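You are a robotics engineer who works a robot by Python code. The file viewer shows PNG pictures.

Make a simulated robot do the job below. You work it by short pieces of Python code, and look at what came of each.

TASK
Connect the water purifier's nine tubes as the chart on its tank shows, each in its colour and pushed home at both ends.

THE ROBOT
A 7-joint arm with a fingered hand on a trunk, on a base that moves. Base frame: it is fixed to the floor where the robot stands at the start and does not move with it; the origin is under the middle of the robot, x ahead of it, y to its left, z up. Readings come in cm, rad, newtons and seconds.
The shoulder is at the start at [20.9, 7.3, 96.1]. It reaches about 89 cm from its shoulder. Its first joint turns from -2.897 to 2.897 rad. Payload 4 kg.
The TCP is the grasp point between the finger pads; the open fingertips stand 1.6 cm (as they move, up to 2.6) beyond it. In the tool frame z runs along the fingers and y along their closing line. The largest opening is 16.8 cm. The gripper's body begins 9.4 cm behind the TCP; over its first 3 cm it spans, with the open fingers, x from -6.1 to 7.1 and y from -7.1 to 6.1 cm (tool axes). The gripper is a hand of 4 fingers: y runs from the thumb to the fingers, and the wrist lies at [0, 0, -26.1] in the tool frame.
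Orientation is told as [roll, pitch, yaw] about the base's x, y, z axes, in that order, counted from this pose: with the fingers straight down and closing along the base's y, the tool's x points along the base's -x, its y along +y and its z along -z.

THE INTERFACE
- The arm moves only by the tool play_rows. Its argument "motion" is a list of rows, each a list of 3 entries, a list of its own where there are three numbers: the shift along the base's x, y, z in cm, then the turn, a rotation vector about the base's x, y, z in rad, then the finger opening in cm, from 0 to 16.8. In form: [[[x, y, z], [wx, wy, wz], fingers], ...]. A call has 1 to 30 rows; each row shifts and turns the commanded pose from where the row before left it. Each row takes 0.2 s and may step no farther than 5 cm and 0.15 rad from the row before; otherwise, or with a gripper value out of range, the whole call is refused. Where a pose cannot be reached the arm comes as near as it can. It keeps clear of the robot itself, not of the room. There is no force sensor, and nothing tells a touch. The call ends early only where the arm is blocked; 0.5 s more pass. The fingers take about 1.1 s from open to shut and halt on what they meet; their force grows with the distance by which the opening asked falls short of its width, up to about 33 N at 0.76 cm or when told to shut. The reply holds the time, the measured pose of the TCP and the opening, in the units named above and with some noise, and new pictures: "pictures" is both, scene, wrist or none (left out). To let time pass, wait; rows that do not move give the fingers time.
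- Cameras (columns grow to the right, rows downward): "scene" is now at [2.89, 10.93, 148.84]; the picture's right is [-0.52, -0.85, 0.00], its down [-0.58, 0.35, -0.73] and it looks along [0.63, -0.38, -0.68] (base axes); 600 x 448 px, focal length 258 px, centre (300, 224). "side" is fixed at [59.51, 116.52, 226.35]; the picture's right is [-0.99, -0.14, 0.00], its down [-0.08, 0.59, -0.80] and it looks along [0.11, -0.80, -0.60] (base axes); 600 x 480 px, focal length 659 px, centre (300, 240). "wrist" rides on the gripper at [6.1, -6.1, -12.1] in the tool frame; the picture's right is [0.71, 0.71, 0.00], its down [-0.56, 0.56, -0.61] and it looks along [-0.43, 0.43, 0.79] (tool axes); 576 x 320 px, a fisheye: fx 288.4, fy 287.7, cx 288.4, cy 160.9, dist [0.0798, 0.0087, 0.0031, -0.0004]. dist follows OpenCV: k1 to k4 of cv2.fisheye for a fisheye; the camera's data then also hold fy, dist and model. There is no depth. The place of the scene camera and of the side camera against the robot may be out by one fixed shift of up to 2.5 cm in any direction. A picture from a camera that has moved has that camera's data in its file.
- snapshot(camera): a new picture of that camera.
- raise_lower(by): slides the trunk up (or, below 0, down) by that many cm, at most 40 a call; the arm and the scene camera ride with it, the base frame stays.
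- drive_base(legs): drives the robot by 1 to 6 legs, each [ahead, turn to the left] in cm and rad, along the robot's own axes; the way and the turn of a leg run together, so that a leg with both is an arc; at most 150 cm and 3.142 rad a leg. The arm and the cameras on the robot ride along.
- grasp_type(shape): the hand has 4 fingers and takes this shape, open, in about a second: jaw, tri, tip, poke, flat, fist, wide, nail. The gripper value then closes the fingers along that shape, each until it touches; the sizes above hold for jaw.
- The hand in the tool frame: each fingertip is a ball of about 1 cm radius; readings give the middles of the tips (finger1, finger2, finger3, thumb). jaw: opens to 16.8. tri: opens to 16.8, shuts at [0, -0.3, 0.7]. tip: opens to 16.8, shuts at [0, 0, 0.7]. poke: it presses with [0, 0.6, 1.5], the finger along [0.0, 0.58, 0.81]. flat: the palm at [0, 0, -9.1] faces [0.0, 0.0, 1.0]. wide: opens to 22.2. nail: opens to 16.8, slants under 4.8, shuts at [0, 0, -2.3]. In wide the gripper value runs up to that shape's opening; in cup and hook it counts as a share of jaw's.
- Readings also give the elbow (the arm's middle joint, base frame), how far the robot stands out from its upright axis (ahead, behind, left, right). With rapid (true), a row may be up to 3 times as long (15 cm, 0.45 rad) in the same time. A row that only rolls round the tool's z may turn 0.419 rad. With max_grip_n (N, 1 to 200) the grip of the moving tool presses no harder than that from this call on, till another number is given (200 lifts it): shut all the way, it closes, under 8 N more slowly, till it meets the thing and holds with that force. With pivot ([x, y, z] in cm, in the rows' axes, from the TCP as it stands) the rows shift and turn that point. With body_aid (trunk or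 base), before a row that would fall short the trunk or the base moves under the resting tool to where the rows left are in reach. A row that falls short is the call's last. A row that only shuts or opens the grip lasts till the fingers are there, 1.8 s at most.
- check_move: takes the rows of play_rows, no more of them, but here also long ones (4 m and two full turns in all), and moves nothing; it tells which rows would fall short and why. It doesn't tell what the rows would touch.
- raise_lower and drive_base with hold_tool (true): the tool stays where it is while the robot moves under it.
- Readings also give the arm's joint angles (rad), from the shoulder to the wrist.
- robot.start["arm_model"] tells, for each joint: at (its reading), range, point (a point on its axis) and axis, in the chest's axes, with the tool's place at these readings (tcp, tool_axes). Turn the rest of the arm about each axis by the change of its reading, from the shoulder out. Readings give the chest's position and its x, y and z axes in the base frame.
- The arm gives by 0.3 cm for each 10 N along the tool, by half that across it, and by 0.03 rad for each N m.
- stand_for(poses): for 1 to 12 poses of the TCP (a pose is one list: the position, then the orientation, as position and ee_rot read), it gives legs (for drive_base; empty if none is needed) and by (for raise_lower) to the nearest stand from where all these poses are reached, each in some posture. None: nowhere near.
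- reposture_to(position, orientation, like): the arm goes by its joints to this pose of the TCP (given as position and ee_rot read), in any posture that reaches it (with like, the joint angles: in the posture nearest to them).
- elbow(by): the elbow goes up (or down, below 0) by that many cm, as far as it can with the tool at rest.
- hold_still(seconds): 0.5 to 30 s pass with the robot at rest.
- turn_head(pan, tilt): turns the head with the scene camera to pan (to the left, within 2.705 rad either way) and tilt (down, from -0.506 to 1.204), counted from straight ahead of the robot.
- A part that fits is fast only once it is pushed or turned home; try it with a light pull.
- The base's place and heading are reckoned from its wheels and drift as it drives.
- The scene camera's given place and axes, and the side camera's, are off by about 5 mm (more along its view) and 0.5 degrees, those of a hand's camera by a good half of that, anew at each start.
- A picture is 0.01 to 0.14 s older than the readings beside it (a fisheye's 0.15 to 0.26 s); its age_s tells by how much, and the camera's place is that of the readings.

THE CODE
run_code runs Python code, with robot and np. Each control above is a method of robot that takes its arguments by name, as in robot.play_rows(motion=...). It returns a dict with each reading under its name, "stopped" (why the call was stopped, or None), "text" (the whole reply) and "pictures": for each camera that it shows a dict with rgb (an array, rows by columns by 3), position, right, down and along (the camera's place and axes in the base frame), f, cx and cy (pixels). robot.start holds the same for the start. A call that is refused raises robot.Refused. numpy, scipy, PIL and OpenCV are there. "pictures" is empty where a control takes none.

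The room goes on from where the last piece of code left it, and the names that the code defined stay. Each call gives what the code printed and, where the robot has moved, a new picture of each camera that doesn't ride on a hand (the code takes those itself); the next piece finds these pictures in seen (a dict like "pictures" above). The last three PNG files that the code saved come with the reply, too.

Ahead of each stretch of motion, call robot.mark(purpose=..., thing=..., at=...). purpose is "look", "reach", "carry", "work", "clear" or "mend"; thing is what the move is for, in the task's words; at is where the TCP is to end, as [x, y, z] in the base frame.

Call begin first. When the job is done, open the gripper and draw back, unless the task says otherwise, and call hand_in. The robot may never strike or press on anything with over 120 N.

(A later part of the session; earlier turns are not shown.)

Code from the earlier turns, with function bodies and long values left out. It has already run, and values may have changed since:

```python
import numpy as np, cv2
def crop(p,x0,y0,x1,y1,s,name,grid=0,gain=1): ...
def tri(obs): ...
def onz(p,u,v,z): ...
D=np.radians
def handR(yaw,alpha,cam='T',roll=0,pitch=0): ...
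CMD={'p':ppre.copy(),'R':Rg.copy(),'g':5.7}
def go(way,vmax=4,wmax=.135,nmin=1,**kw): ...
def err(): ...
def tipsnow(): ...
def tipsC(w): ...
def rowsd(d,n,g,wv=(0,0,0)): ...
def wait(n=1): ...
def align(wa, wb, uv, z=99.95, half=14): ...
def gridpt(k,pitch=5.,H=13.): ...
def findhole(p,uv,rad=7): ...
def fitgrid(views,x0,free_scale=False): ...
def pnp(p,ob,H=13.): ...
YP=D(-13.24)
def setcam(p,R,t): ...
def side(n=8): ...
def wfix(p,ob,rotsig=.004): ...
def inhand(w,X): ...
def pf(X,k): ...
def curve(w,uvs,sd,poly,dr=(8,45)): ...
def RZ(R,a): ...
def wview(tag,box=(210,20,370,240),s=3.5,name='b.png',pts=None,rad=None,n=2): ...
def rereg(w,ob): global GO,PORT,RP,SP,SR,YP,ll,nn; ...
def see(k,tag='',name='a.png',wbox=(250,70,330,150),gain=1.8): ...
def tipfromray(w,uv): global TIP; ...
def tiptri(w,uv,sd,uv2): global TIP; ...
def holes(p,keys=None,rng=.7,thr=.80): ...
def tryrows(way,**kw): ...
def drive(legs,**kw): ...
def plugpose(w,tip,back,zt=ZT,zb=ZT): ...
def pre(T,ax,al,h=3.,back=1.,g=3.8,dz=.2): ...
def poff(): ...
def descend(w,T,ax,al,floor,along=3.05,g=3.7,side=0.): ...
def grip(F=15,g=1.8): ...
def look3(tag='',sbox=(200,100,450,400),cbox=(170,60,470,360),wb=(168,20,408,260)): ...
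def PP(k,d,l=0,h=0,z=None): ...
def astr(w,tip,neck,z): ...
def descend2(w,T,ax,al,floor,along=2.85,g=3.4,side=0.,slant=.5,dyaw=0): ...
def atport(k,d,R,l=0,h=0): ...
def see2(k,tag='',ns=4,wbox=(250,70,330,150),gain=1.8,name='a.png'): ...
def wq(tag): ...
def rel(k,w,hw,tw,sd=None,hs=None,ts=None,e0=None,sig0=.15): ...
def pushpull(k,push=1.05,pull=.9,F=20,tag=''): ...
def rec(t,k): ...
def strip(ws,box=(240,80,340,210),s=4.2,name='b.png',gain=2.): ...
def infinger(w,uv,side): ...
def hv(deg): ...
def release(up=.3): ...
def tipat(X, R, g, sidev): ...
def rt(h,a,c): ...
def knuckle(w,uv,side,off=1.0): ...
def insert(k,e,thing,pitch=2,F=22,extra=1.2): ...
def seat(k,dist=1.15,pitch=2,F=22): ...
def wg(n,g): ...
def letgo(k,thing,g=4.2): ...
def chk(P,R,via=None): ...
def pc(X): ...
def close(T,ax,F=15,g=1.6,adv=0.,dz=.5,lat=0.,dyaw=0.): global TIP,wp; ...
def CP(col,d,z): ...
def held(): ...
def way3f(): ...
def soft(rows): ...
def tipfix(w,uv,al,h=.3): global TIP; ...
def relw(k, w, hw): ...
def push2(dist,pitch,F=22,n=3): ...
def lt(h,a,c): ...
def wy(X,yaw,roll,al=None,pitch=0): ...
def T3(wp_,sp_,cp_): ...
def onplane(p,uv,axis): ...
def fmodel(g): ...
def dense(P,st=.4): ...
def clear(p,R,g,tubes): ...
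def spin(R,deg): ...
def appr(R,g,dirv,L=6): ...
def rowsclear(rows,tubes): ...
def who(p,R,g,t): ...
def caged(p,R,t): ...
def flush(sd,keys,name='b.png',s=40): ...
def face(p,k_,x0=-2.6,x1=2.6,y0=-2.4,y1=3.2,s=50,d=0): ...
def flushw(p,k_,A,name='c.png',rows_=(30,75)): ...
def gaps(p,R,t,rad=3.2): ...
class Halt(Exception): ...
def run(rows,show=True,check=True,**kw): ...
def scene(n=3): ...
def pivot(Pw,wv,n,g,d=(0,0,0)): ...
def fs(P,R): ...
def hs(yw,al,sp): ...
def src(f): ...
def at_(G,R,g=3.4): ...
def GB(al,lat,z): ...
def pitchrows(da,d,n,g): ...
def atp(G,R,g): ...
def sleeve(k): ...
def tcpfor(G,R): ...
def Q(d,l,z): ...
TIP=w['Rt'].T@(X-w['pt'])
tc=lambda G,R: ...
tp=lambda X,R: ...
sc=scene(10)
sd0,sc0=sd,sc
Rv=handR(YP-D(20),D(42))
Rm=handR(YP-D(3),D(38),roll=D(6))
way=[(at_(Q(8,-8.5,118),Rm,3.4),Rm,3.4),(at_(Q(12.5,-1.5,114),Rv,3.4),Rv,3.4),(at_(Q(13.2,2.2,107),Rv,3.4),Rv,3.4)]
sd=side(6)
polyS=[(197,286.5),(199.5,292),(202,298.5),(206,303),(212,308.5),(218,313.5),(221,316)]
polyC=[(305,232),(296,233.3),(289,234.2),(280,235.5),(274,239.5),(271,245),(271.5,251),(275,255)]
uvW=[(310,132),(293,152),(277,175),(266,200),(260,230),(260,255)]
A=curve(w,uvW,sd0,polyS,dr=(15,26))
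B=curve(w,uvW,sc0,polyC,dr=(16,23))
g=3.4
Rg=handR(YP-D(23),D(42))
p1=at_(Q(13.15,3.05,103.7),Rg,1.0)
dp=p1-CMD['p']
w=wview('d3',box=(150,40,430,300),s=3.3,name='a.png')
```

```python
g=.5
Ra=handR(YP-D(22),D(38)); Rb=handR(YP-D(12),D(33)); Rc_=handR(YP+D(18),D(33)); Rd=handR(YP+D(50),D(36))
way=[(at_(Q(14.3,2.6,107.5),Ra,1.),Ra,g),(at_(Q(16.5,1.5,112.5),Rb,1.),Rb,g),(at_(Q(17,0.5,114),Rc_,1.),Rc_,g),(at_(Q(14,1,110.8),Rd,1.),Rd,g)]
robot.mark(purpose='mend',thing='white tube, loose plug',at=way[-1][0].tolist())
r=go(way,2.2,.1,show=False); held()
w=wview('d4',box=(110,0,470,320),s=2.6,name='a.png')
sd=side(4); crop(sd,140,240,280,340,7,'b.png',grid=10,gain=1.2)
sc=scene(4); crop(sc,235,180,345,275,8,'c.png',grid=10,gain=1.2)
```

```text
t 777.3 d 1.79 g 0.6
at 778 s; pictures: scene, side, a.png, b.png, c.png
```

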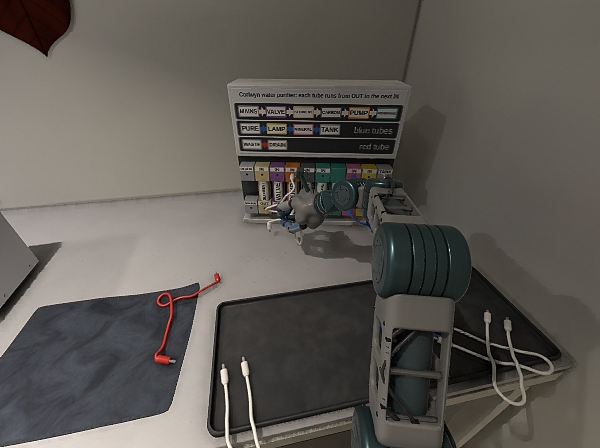

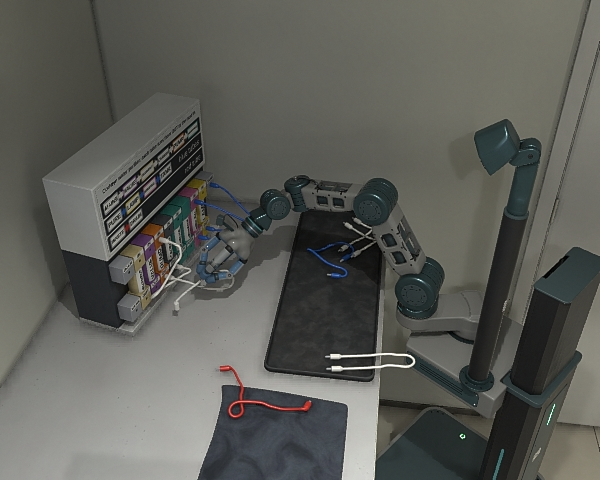

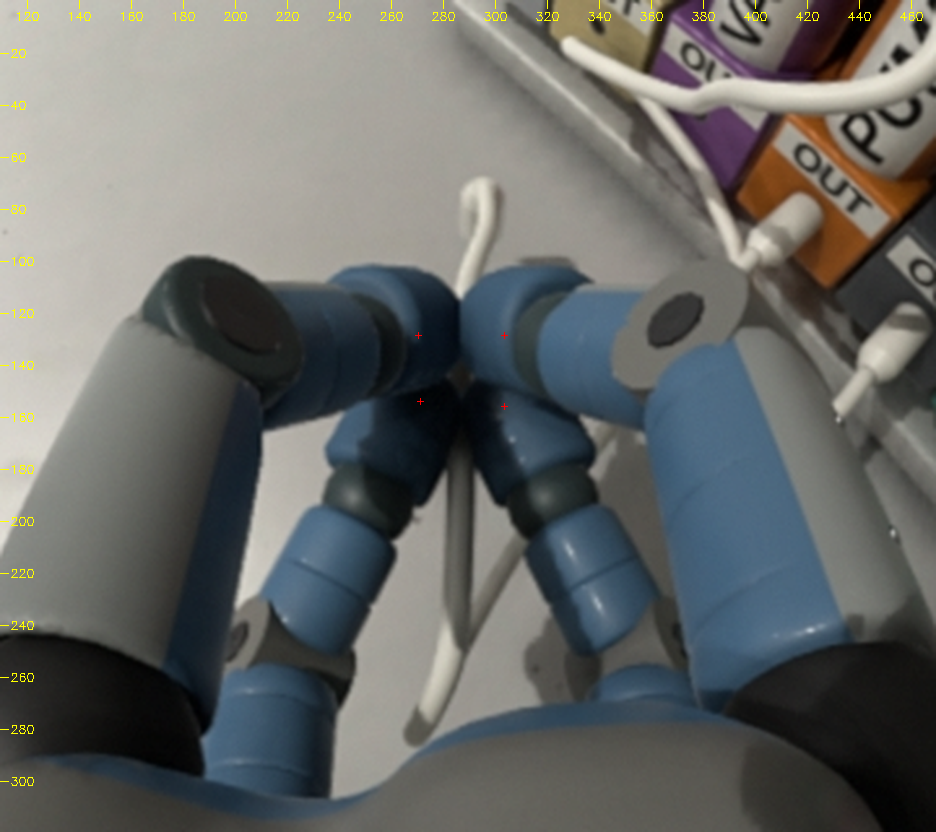

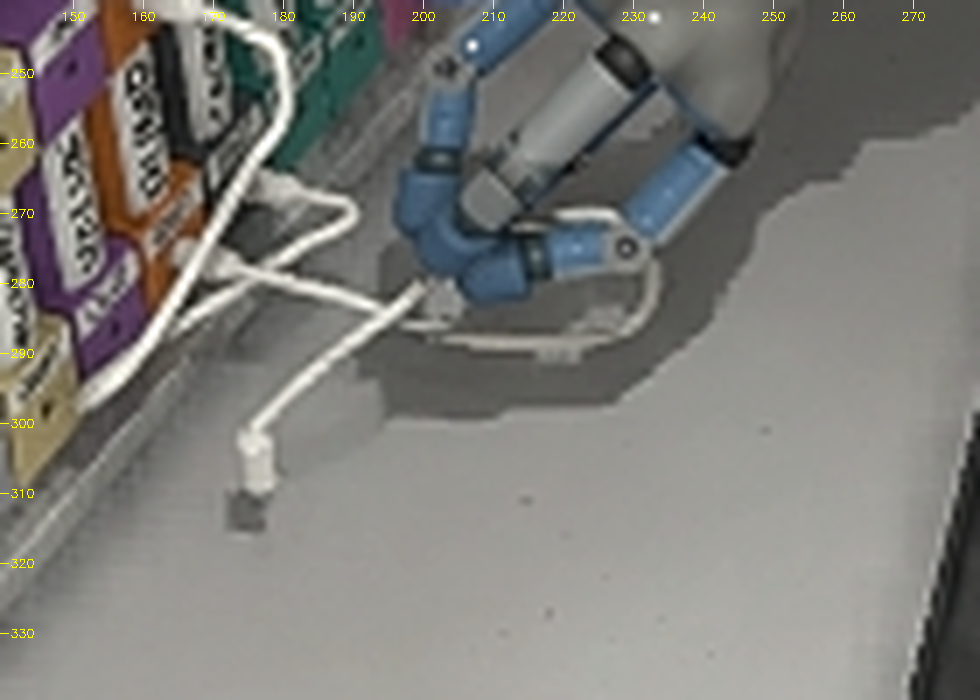

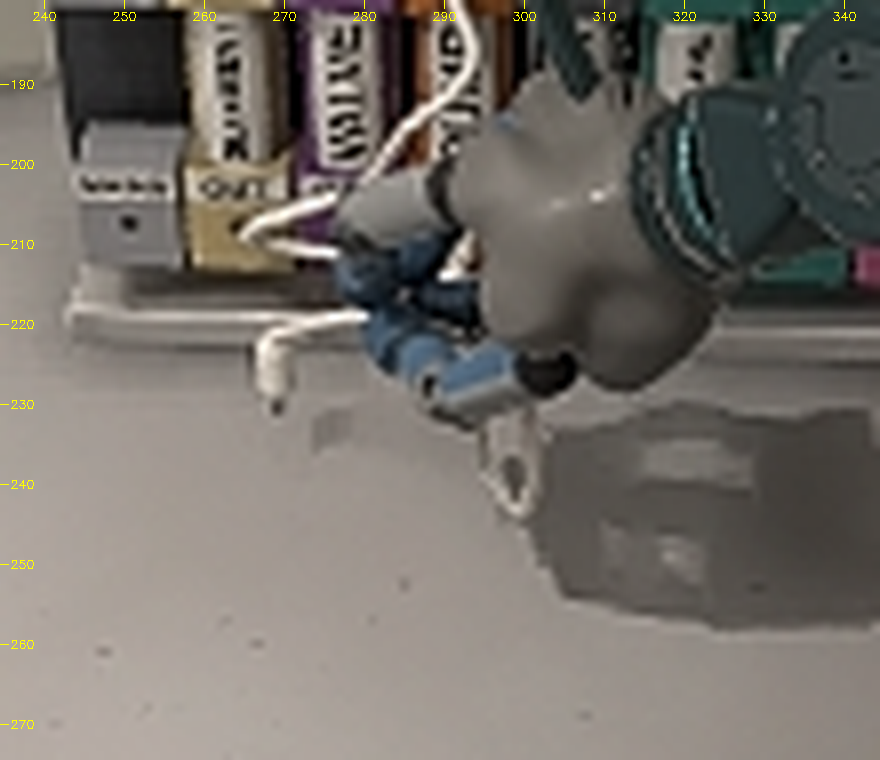

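```python
R1=handR(YP+D(42),D(38)); R2=handR(YP+D(36),D(41)); R3=handR(YP+D(33),D(43))
way=[(at_(Q(13.3,3.8,109),R1,1.),R1,g),(at_(Q(14.3,3.8,106),R2,1.),R2,g),(at_(Q(14.5,3.2,102.8),R3,1.),R3,g),(at_(Q(14.3,2.8,100.4),R3,1.),R3,g)]
r=go(way,1.7,.08,show=False); held()
w0=wq('d5a'); crop(w0,110,0,470,320,2.6,'c.png',grid=20,gain=1.5)
g=3.4; pa=at_(Q(14.1,2.9,100.25),R3,g); dp=pa-CMD['p']
r=run(rowsd(dp*.5,1,2.2)+rowsd(dp*.5,1,g)+rowsd([0,0,0],1,g),max_grip_n=20,show=False); held()
w=wview('d5',box=(110,0,470,320),s=2.6,name='a.png')
sd=side(4); crop(sd,140,240,280,340,7,'b.png',grid=10,gain=1.2)
```

```text
t 780.7 d 1.75 g 0.6
t 782.0 d 3.15 g 3.79
at 782 s; pictures: scene, side, c.png, a.png, b.png
```

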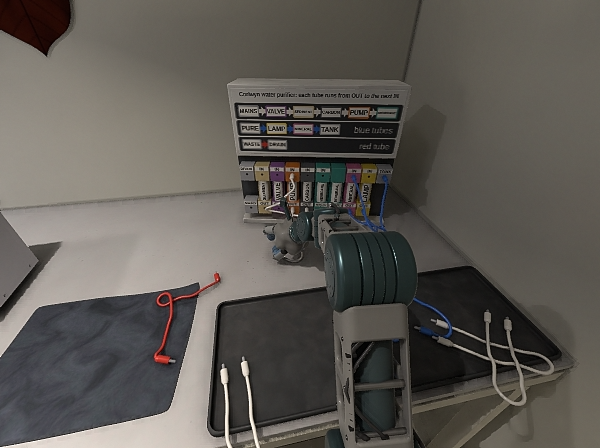

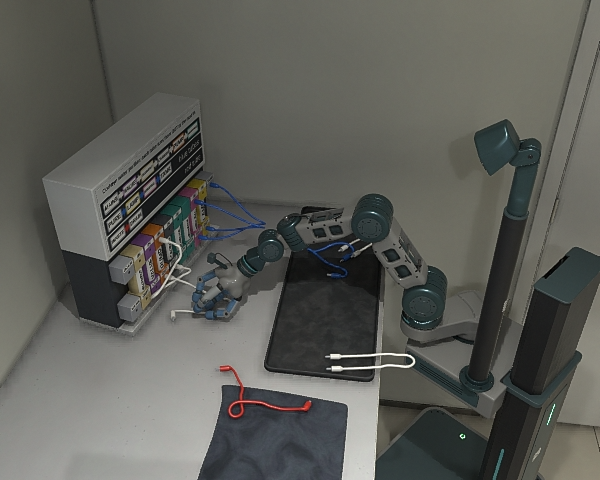

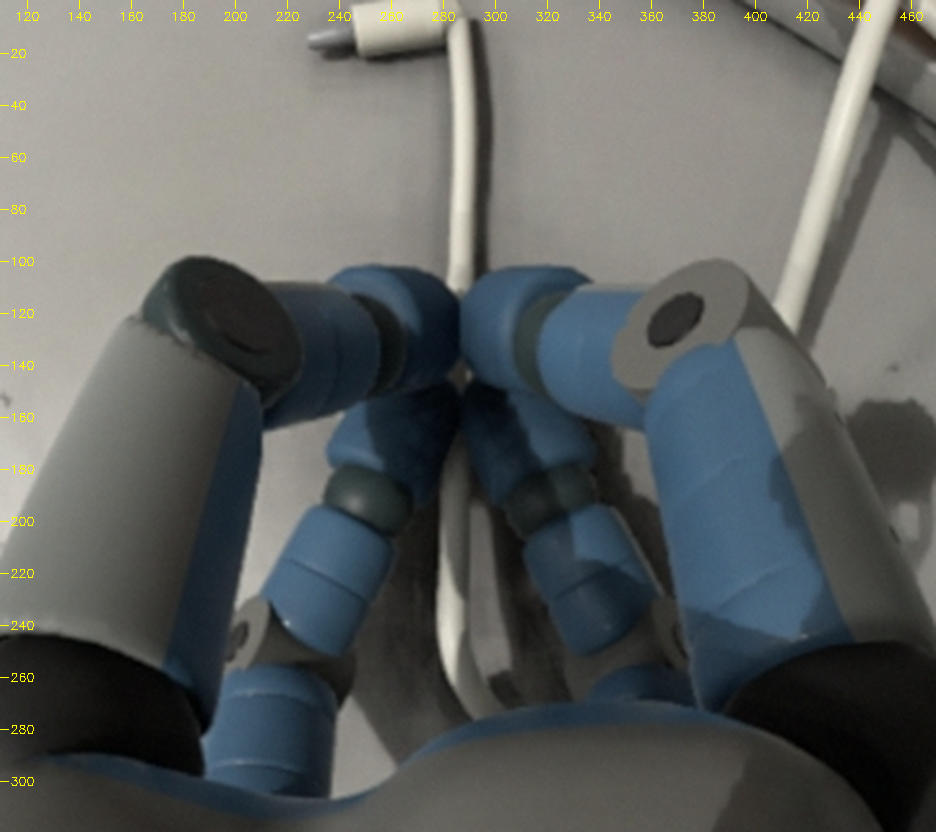

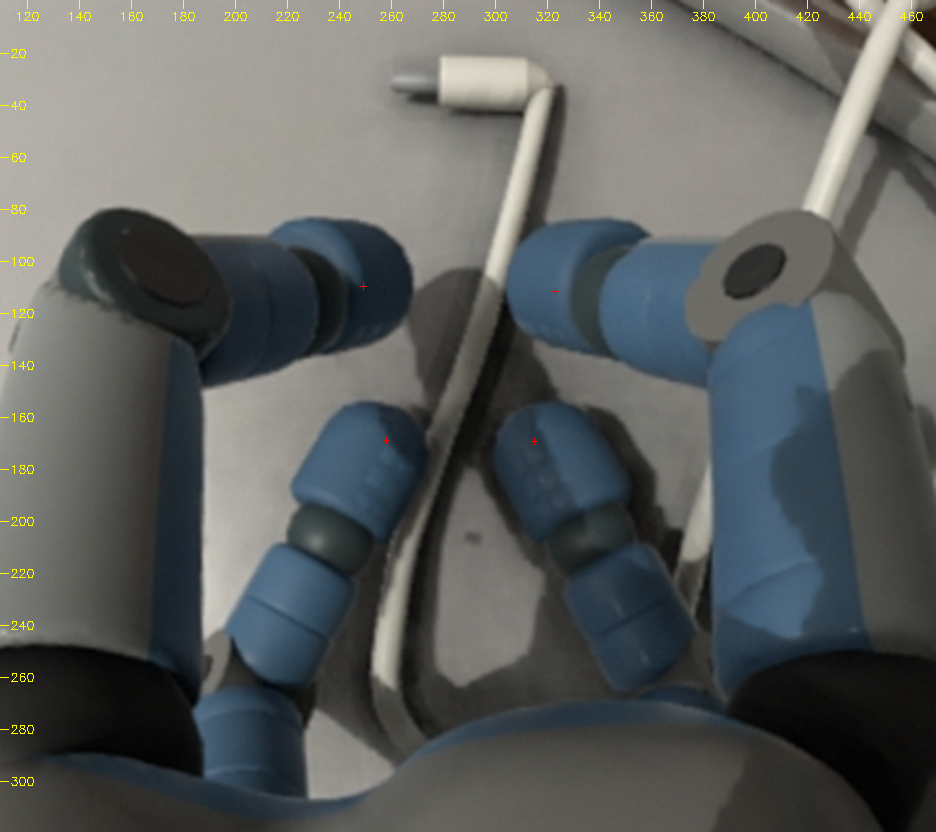

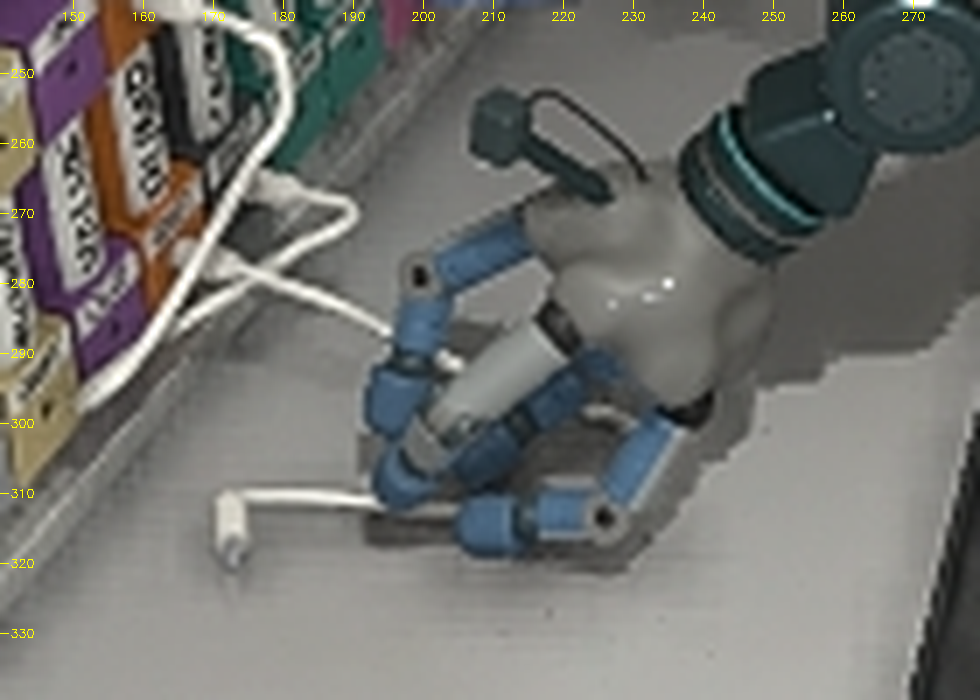

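```python
N=onz(w,320,33,99.7); a=onz(w,280,165,99.45); print(pf(N,'b3'),pf(a,'b3'),tipsC(w)[:,2])
dv=(N-a)*[1,1,0]; dv/=np.linalg.norm(dv); Gp=N-3.4*dv; Gp[2]=100.12; print(pf(Gp,'b3'),np.degrees(np.arctan2(dv[1],dv[0])-YP))
R12=handR(YP+D(27),D(44)); Rm=handR(YP+D(30),D(47)); Gm=.6*a+.4*Gp; Gm[2]=100.35
r=go([(at_(Gm,Rm,g),Rm,g),(at_(Gp,R12,g),R12,g)],1.4,.07,show=False); held()
w=wview('d6',box=(110,0,470,320),s=2.6,name='a.png'); print([pf(x,'b3').round(2) for x in tipsC(w)])
```

```text
[-5.11  5.88 -6.35] [-14.13   3.2   -6.6 ] [103.   100.83 100.91 102.97]
[-8.37  4.91 -5.93] 16.539412987501702
t 783.9 d 3.77 g 3.4
[array([-5.4 ,  4.15, -3.35]), array([-7.63,  2.93, -5.99]), array([-9.41,  6.25, -5.99]), array([-6.94,  7.49, -3.38])]
at 784 s; pictures: scene, side, a.png
```

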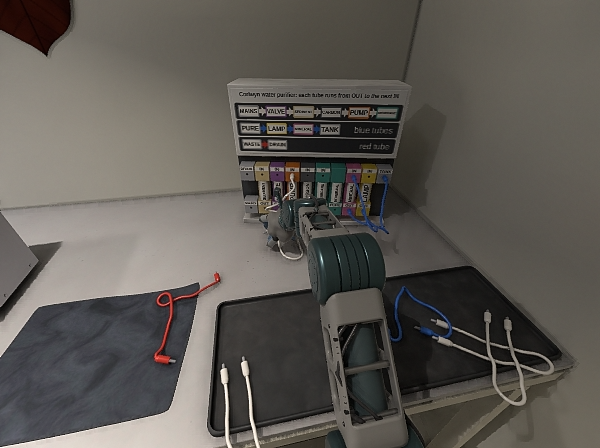

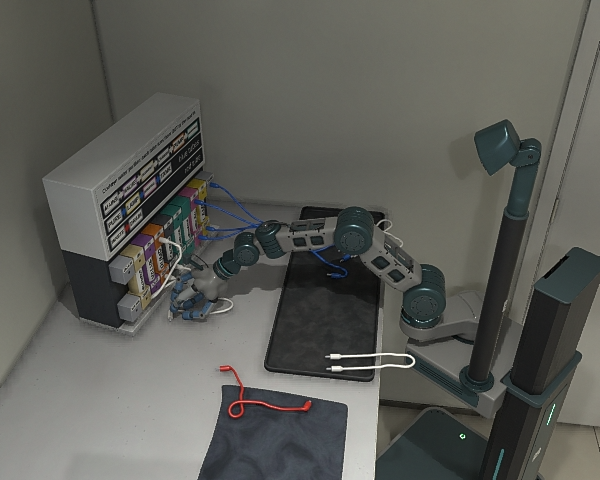

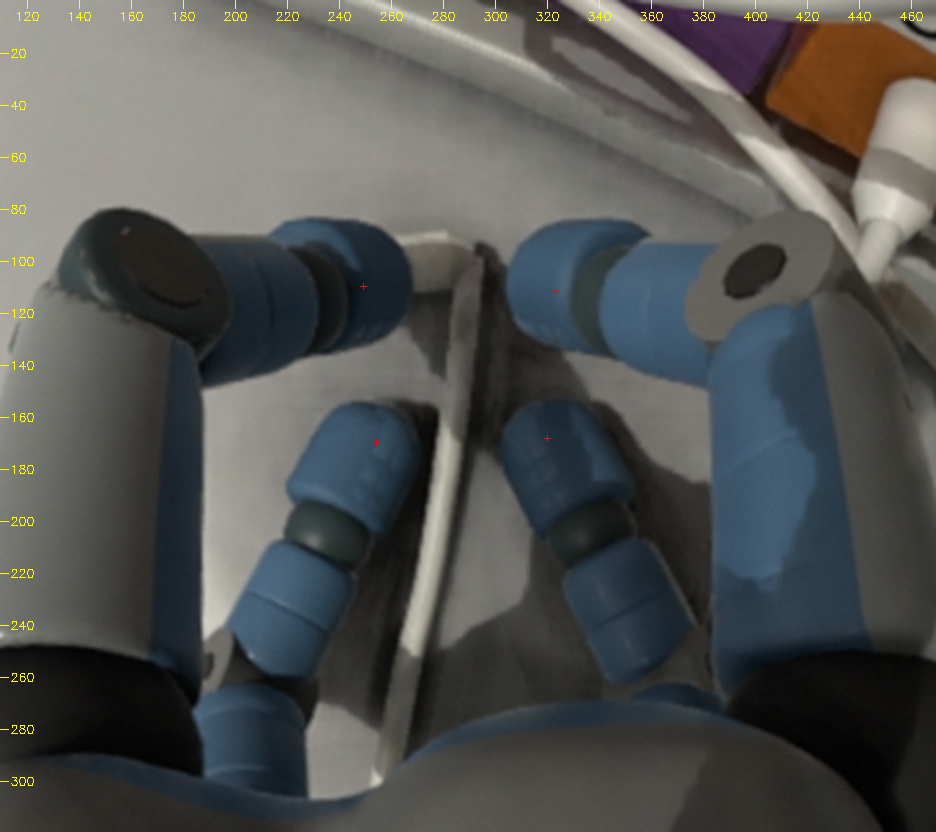

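```python
a=onz(w,281,168,99.45); Gn=tipsC(w)[1:3].mean(0); offp=w['pt']-CMD['p']; print(pf(a,'b3'),pf(Gn,'b3'),offp)
R12=handR(YP+D(26),D(42)); p1=at_(np.r_[a[:2]-offp[:2],99.87],R12,1.0); dp=p1-CMD['p']; wv=Rotation.from_matrix(R12@CMD['R'].T).as_rotvec() if 'Rotation' in globals() else np.zeros(3)
r=run(rowsd(dp*.55,1,1.9,wv*.5)+rowsd(dp*.45,1,1.0,wv*.5)+rowsd([0,0,0],2,.5),max_grip_n=10,show=False); held()
w=wq('d7'); print([pf(x,'b3').round(2) for x in tipsC(w)])
g=.5; Ra=handR(YP+D(36),D(42)); Rb=handR(YP+D(58),D(42))
way=[(at_(Q(9.3,4.4,101.8),Ra,1.),Ra,g),(at_(Q(10.6,3.3,104.8),Rb,1.),Rb,g)]
r=go(way,1.4,.1,show=False); held()
w=wview('d8',box=(110,0,470,320),s=2.6,name='a.png'); print([pf(x,'b3').round(2) for x in tipsC(w)])
sd=side(3); crop(sd,140,240,280,340,7,'b.png',grid=10,gain=1.2)
sc=scene(3); crop(sc,235,180,345,275,8,'c.png',grid=10,gain=1.2)
```

```text
[-8.57  4.97 -6.6 ] [-8.52  4.59 -5.99] [-0.16 -0.27 -0.06]
t 790.1 d 1.81 g 1.13
[array([-7.49,  4.83, -4.85]), array([-8.3 ,  4.07, -6.03]), array([-9.06,  5.71, -5.92]), array([-8.01,  6.12, -4.78])]
t 792.6 d 1.94 g 1.12
[array([-9.56,  3.42,  0.01]), array([-9.86,  2.39, -1.27]), array([-11.47,   3.47,  -1.22]), array([-10.74,   4.23,   0.16])]
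at 795 s; pictures: scene, side, a.png, b.png, c.png
```

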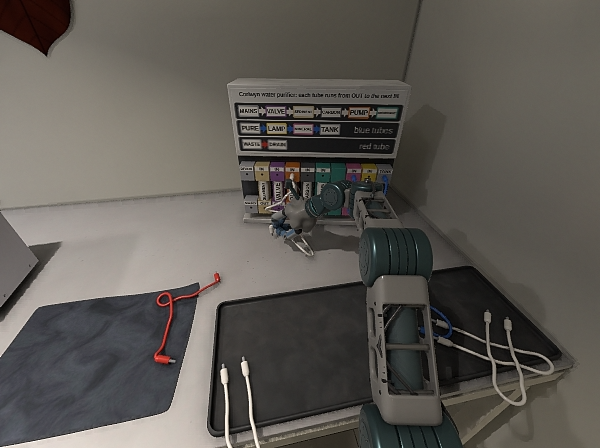

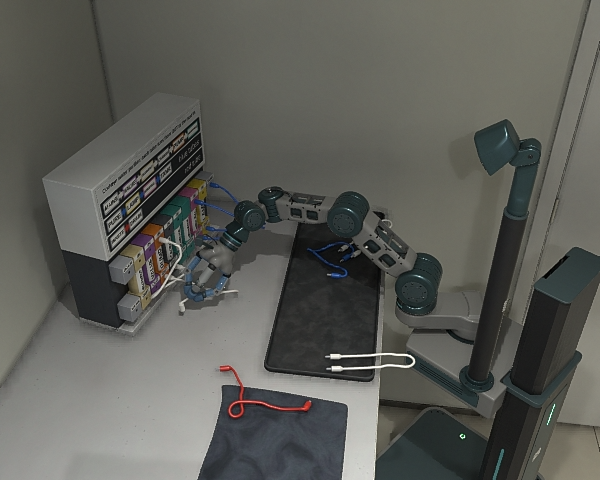

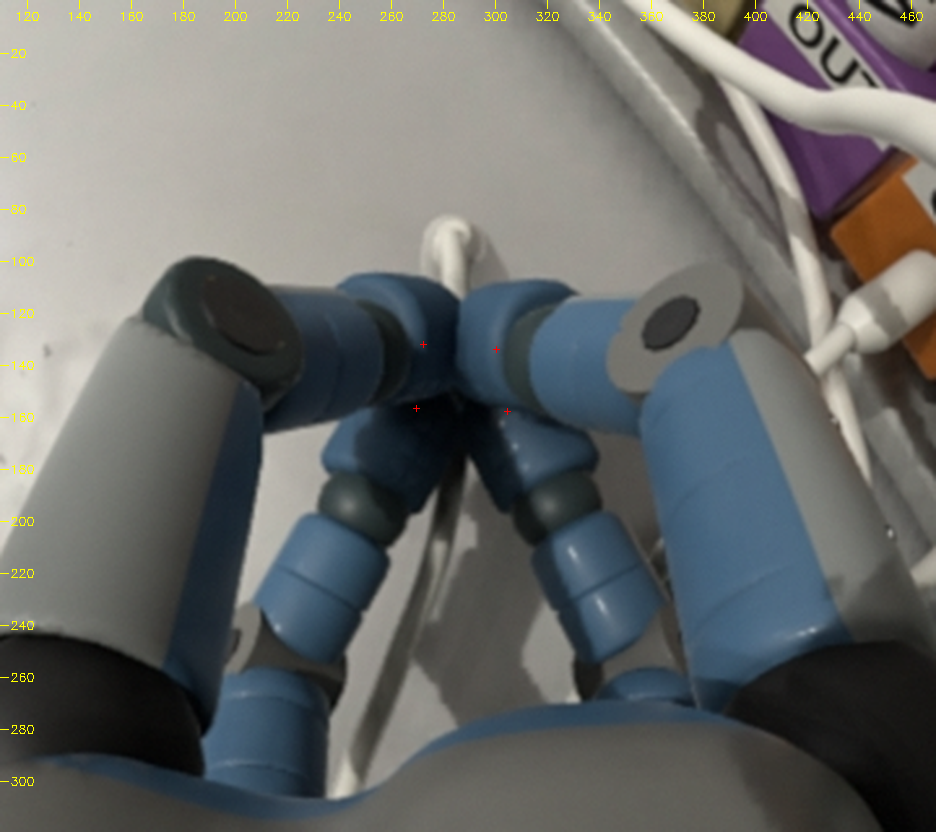

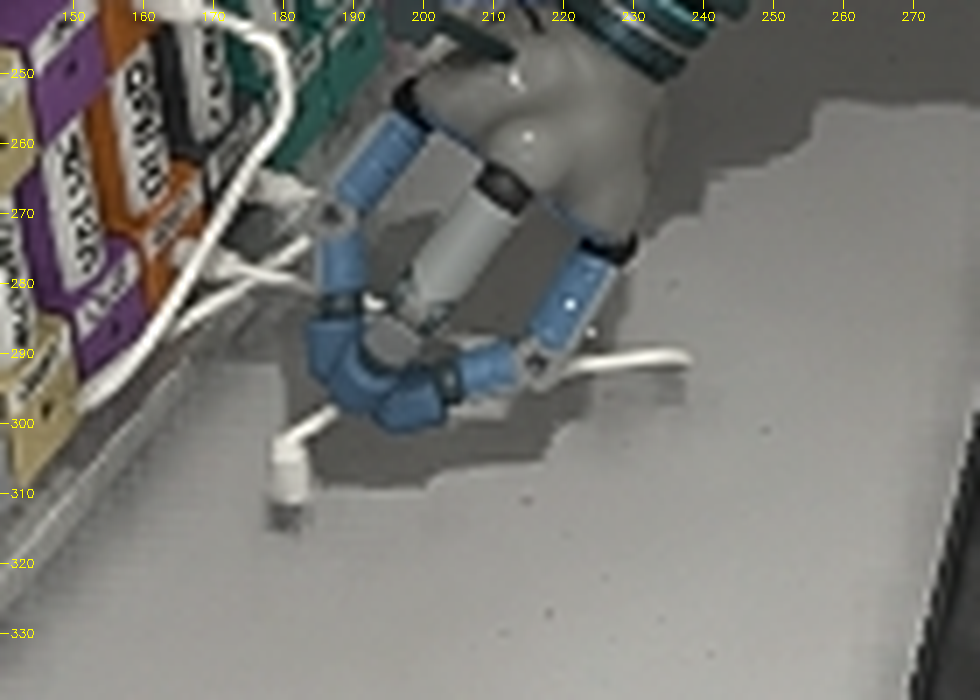

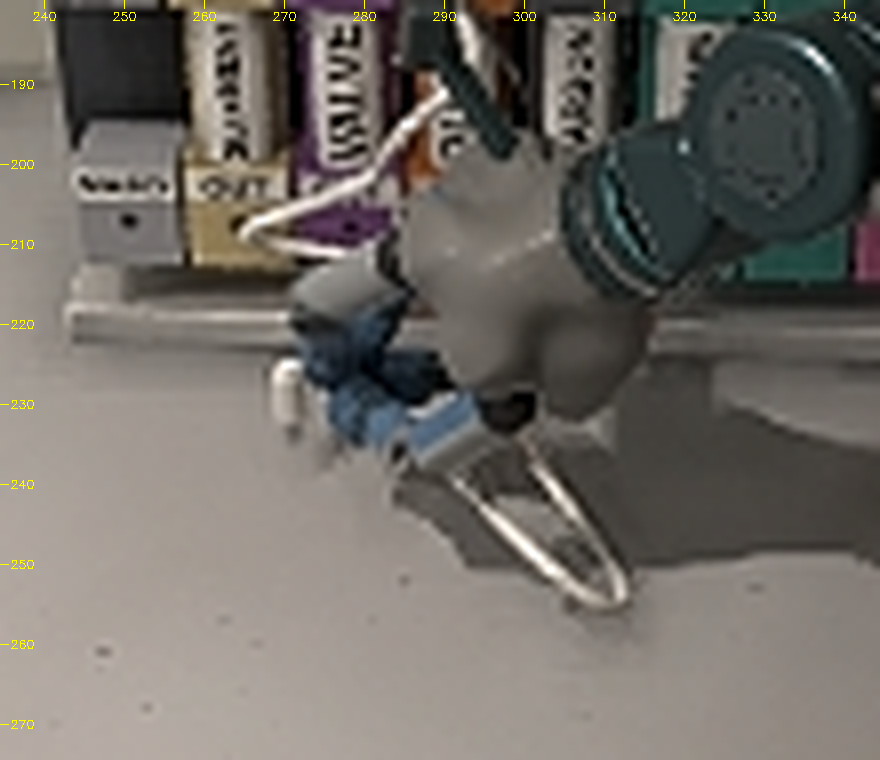

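```python
X,e=tri([(sd,180.7,315),(sc,271.2,234.5)]); print(pf(X,'b3').round(2),X,e)
Gn=tipsC(w)[1:3].mean(0); gap=X[2]-99.1; z0=Gn[2]-max(gap,0)-.2; print(gap,z0)
Rc=handR(YP+D(62),D(43)); bk=np.array([.62,-.785]); G0=np.array([10.6,3.3])
way=[(at_(Q(*G0,z0+.3),Rb,1.0),Rb,.5)]
for s,dz in ((.5,.15),(2.0,.7),(3.4,2.0),(4.0,3.3)):
    way.append((at_(Q(*(G0+s*bk),z0-dz),Rc,1.0),Rc,.5))
way.append((at_(Q(*(G0+4.1*bk),100.15),Rc,1.0),Rc,.5))
r=go(way,1.3,.08,show=False); held()
g=3.4; pa=at_(Q(*(G0+3.9*bk),100.25),Rc,g); dp=pa-CMD['p']
robot.mark(purpose='reach',thing='white tube, second plug',at=Q(9,6,101).tolist())
r=run(rowsd(dp*.5,1,2.2)+rowsd(dp*.5,1,g)+rowsd([0,0,0],1,g),max_grip_n=20,show=False); held()
Rm=handR(YP+D(58),D(48)); Rg=handR(YP+D(52),D(47))
r=go([(at_(Q(12.7,1.4,100.35),Rm,g),Rm,g),(at_(Q(11.0,5.3,100.2),Rg,g),Rg,g)],1.3,.07,show=False)
w=wview('d9',box=(190,40,390,260),s=4.2,name='a.png'); print([pf(x,'b3').round(2) for x in tipsC(w)])
```

```text
[-8.02  6.95 -6.06] [107.56 -11.49  99.99] [0.14, 0.14]
0.8905745199675295 103.71115147897763
t 800.6 d 1.78 g 1.0
t 801.7 d 3.74 g 3.4
[array([-7.75,  6.09, -3.31]), array([-9.58,  3.94, -5.73]), array([-12.38,   6.18,  -5.68]), array([-10.66,   8.39,  -3.31])]
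at 804 s; pictures: scene, side, a.png
```

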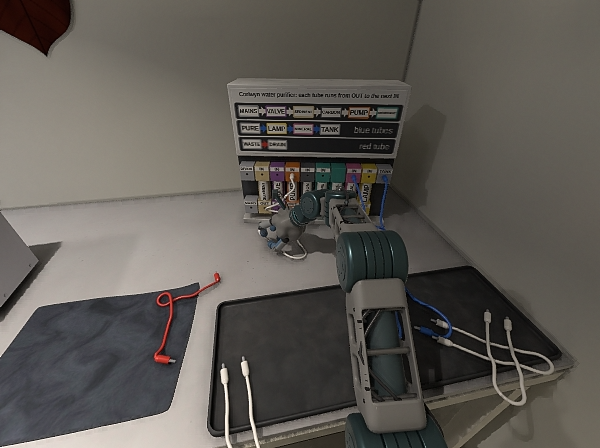

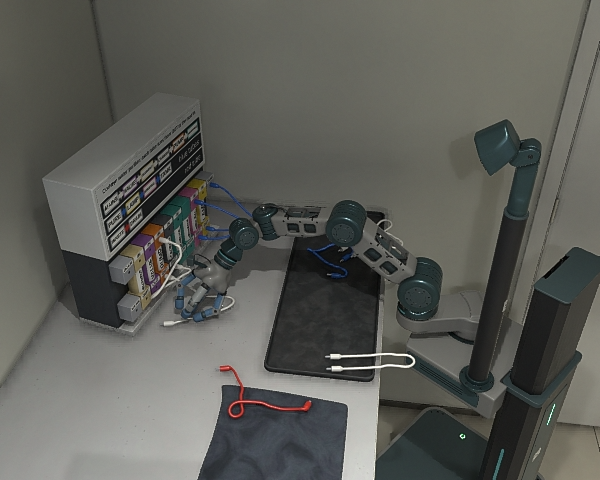

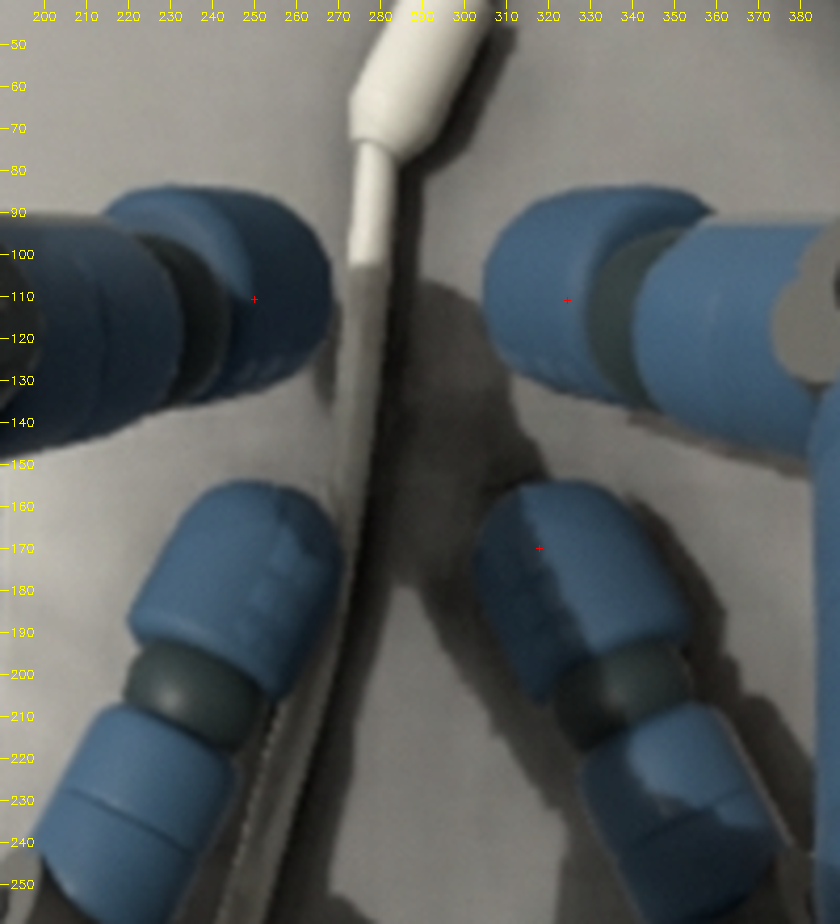

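```python
crop(w,240,0,340,100,8,'b.png',grid=10,gain=1.3)
N=onz(w,279.5,73,99.7); a=onz(w,271,168,99.45); print(pf(N,'b3'),pf(a,'b3'))
dv=(N-a)*[1,1,0]; dv/=np.linalg.norm(dv); lv=np.array([-dv[1],dv[0],0]); offp=w['pt']-CMD['p']; print(offp,np.degrees(np.arctan2(dv[1],dv[0])-YP))
Gn=tipsC(w)[1:3].mean(0); ml=w['Rt'].T@(Gn-w['pt']); tc=lambda G,R:G-R@ml-offp*[.7,.7,1]
Rm=handR(YP+D(48),D(47)); Rg=handR(YP+D(40),D(45))
G1=a+.2*dv+.1*lv; G1[2]=100.45; G2=N-1.3*dv; G2[2]=100.2
r=go([(tc(G1,Rm),Rm,g),(tc(.5*(G1+G2),Rm),Rm,g),(tc(G2,Rg),Rg,g)],1.1,.07,show=False)
w=wview('d10',box=(190,40,390,260),s=4.2,name='a.png'); print([pf(x,'b3').round(2) for x in tipsC(w)])
```

```text
[-7.61 10.1  -6.35] [-11.63   5.75  -6.6 ]
[ 0.08 -0.2   0.02] 47.21902778329793
[array([-5.28,  9.3 , -3.34]), array([-7.44,  7.64, -5.87]), array([-9.66, 10.43, -5.96]), array([-7.66, 12.15, -3.34])]
at 806 s; pictures: scene, side, b.png, a.png
```

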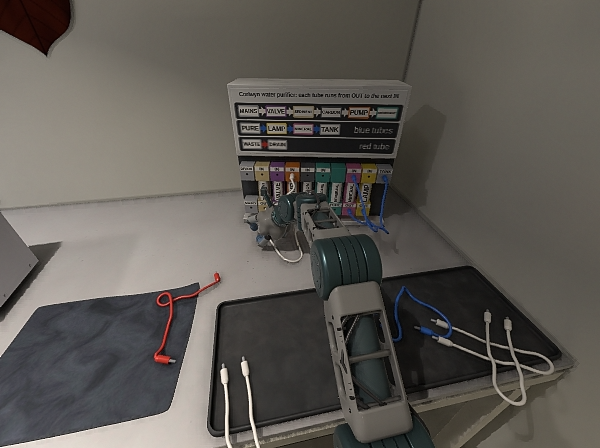

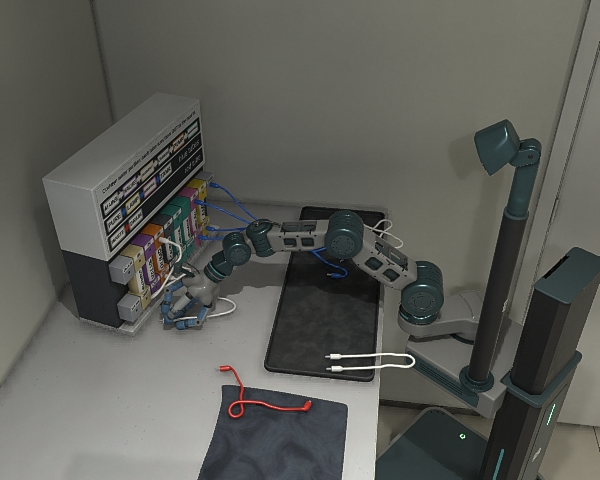

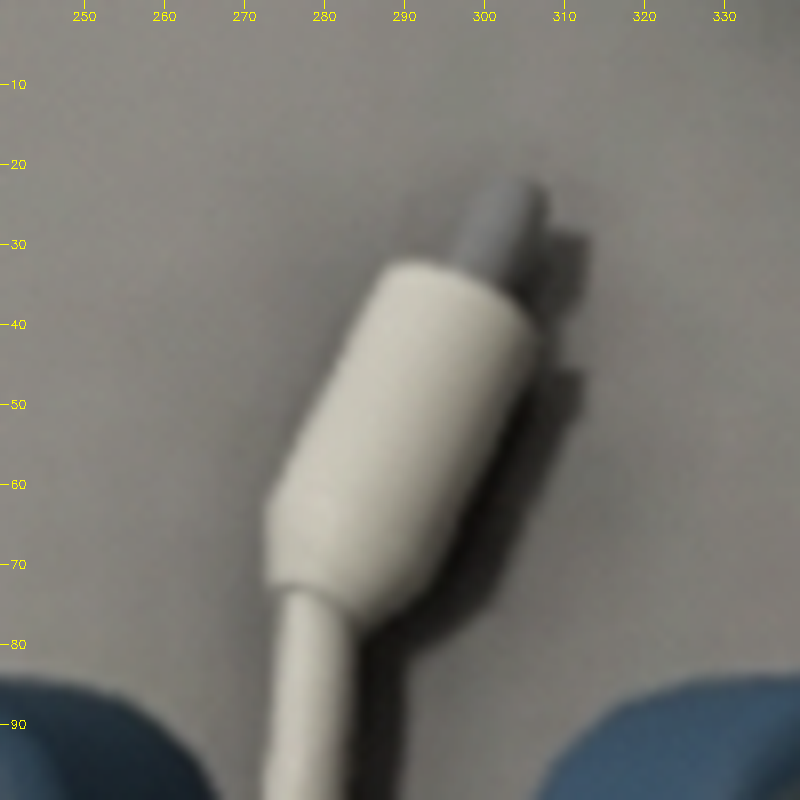

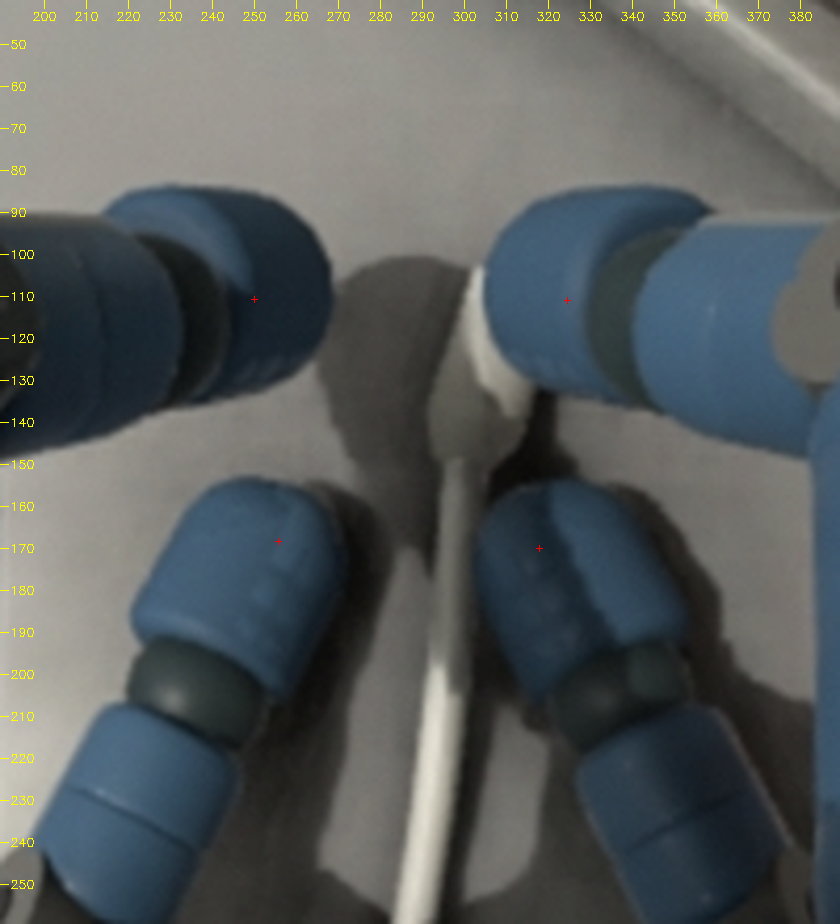

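```python
N=onz(w,300.5,150,99.75); A1=onz(w,291.5,138,99.75); A2=onz(w,303,103,99.75); ax=(A2-A1)/np.linalg.norm(A2-A1); T=N+4.05*ax
yw=np.arctan2(ax[1],ax[0]); print(pf(N,'b3'),np.degrees(yw-YP))
Rg=handR(yw+D(3),D(36.5)); Rm=handR(yw+D(10),D(42)); lv=np.array([-ax[1],ax[0],0])
Gn=tipsC(w)[1:3].mean(0); ml=w['Rt'].T@(Gn-w['pt']); offp=w['pt']-CMD['p']; print(offp)
tc=lambda G,R:G-R@ml-offp*[.7,.7,1]
G=T-3.25*ax; G[2]=100.02; Gm=N-.9*ax-.1*lv; Gm[2]=100.15
r=go([(tc(Gm,Rm),Rm,g),(tc(G,Rg),Rg,g)],.8,.07,show=False); held()
w=wview('d11',box=(190,60,390,260),s=4.5,name='a.png')
print([pf(x,'b3').round(2) for x in tipsC(w)],tipsC(w)[:,2])
```

```text
[-7.14  9.18 -6.3 ] 22.188838406555274
[-0.05 -0.24  0.02]
t 807.5 d 3.55 g 3.39
[array([-3.63,  8.66, -3.16]), array([-5.79,  7.78, -6.06]), array([-7.04, 11.1 , -6.13]), array([-5.18, 12.03, -3.17])] [102.89  99.99  99.92 102.88]
at 807 s; pictures: scene, side, a.png
```

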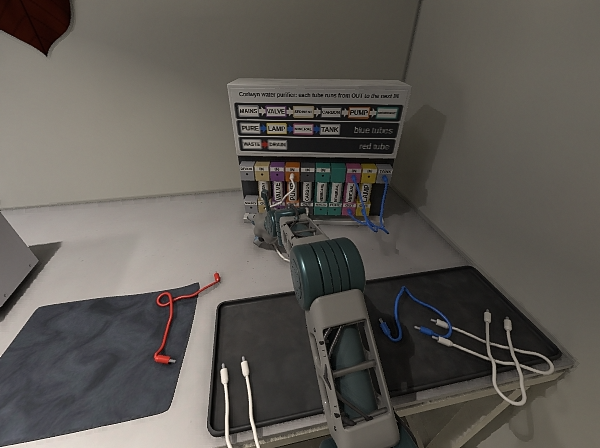

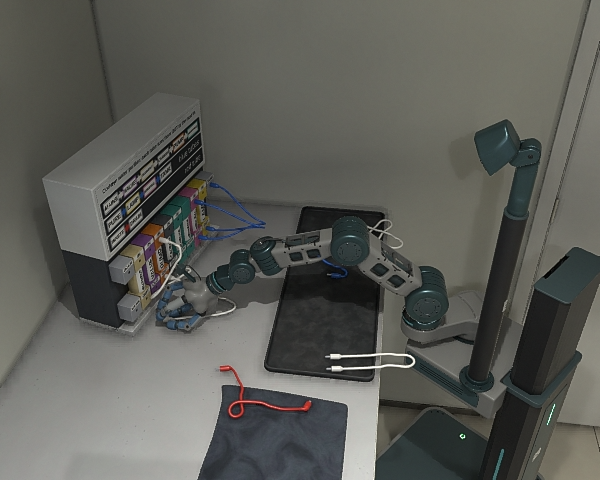

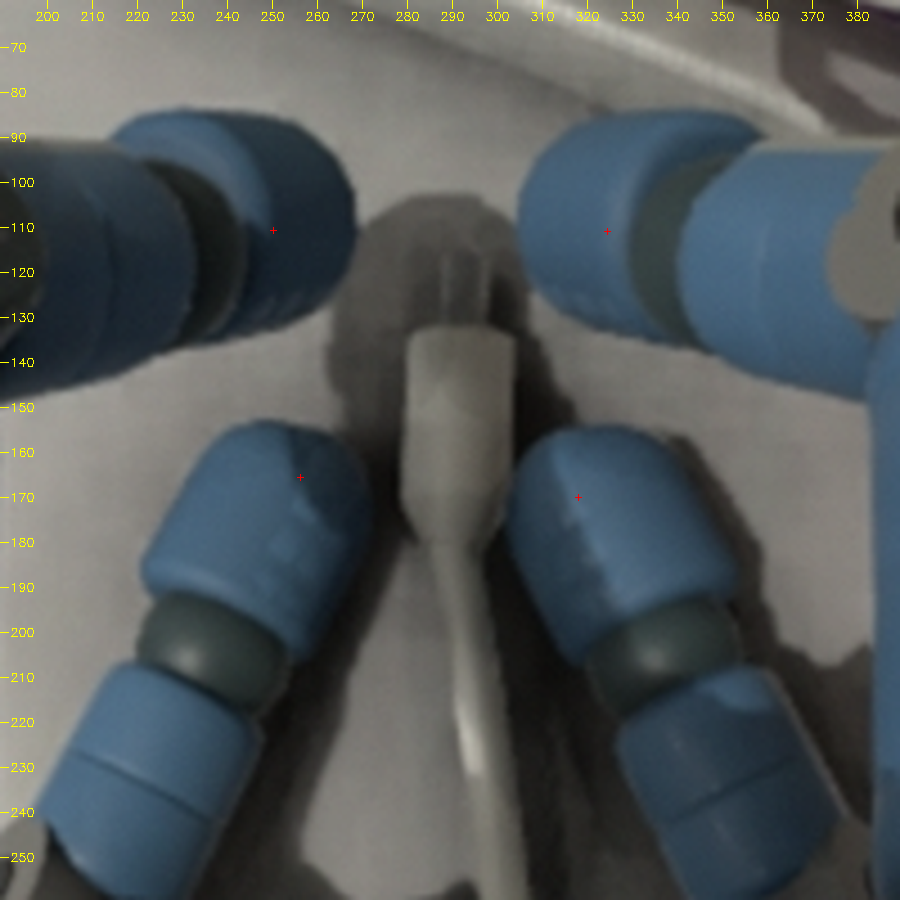

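```python
T,ax=astr(w,(293,115),(289.5,182),99.75)
axh=close(T,ax,F=15,g=1.5,dz=.54,lat=-.12,adv=.08); print(held())
w=wview('d12',box=(190,60,390,260),s=4.5,name='a.png',pts=[wp['pt']+wp['Rt']@TIP]); print(tipsC(w)[:,2], 'cmd-act',(CMD['p']-w['pt']).round(2))
```

```text
tip [113.1   -9.12  99.75] len 4.18 heading 8.4
along 3.41 lat -0.18 h 0.21
along 3.18 h 0.39 g 2.79 [[0.57, -0.62, -0.12], [-1.34, -1.36, 0.46], [-1.22, 1.17, 0.36], [0.89, 0.96, 0.07]] TIP [ 0.38 -0.27  3.13] [291.78 113.34]
t 808.4 d 2.54 g 2.79
True
[101.93 100.06 100.21 102.08] cmd-act [ 0.07  0.37 -0.09]
at 809 s; pictures: scene, side, a.png
```

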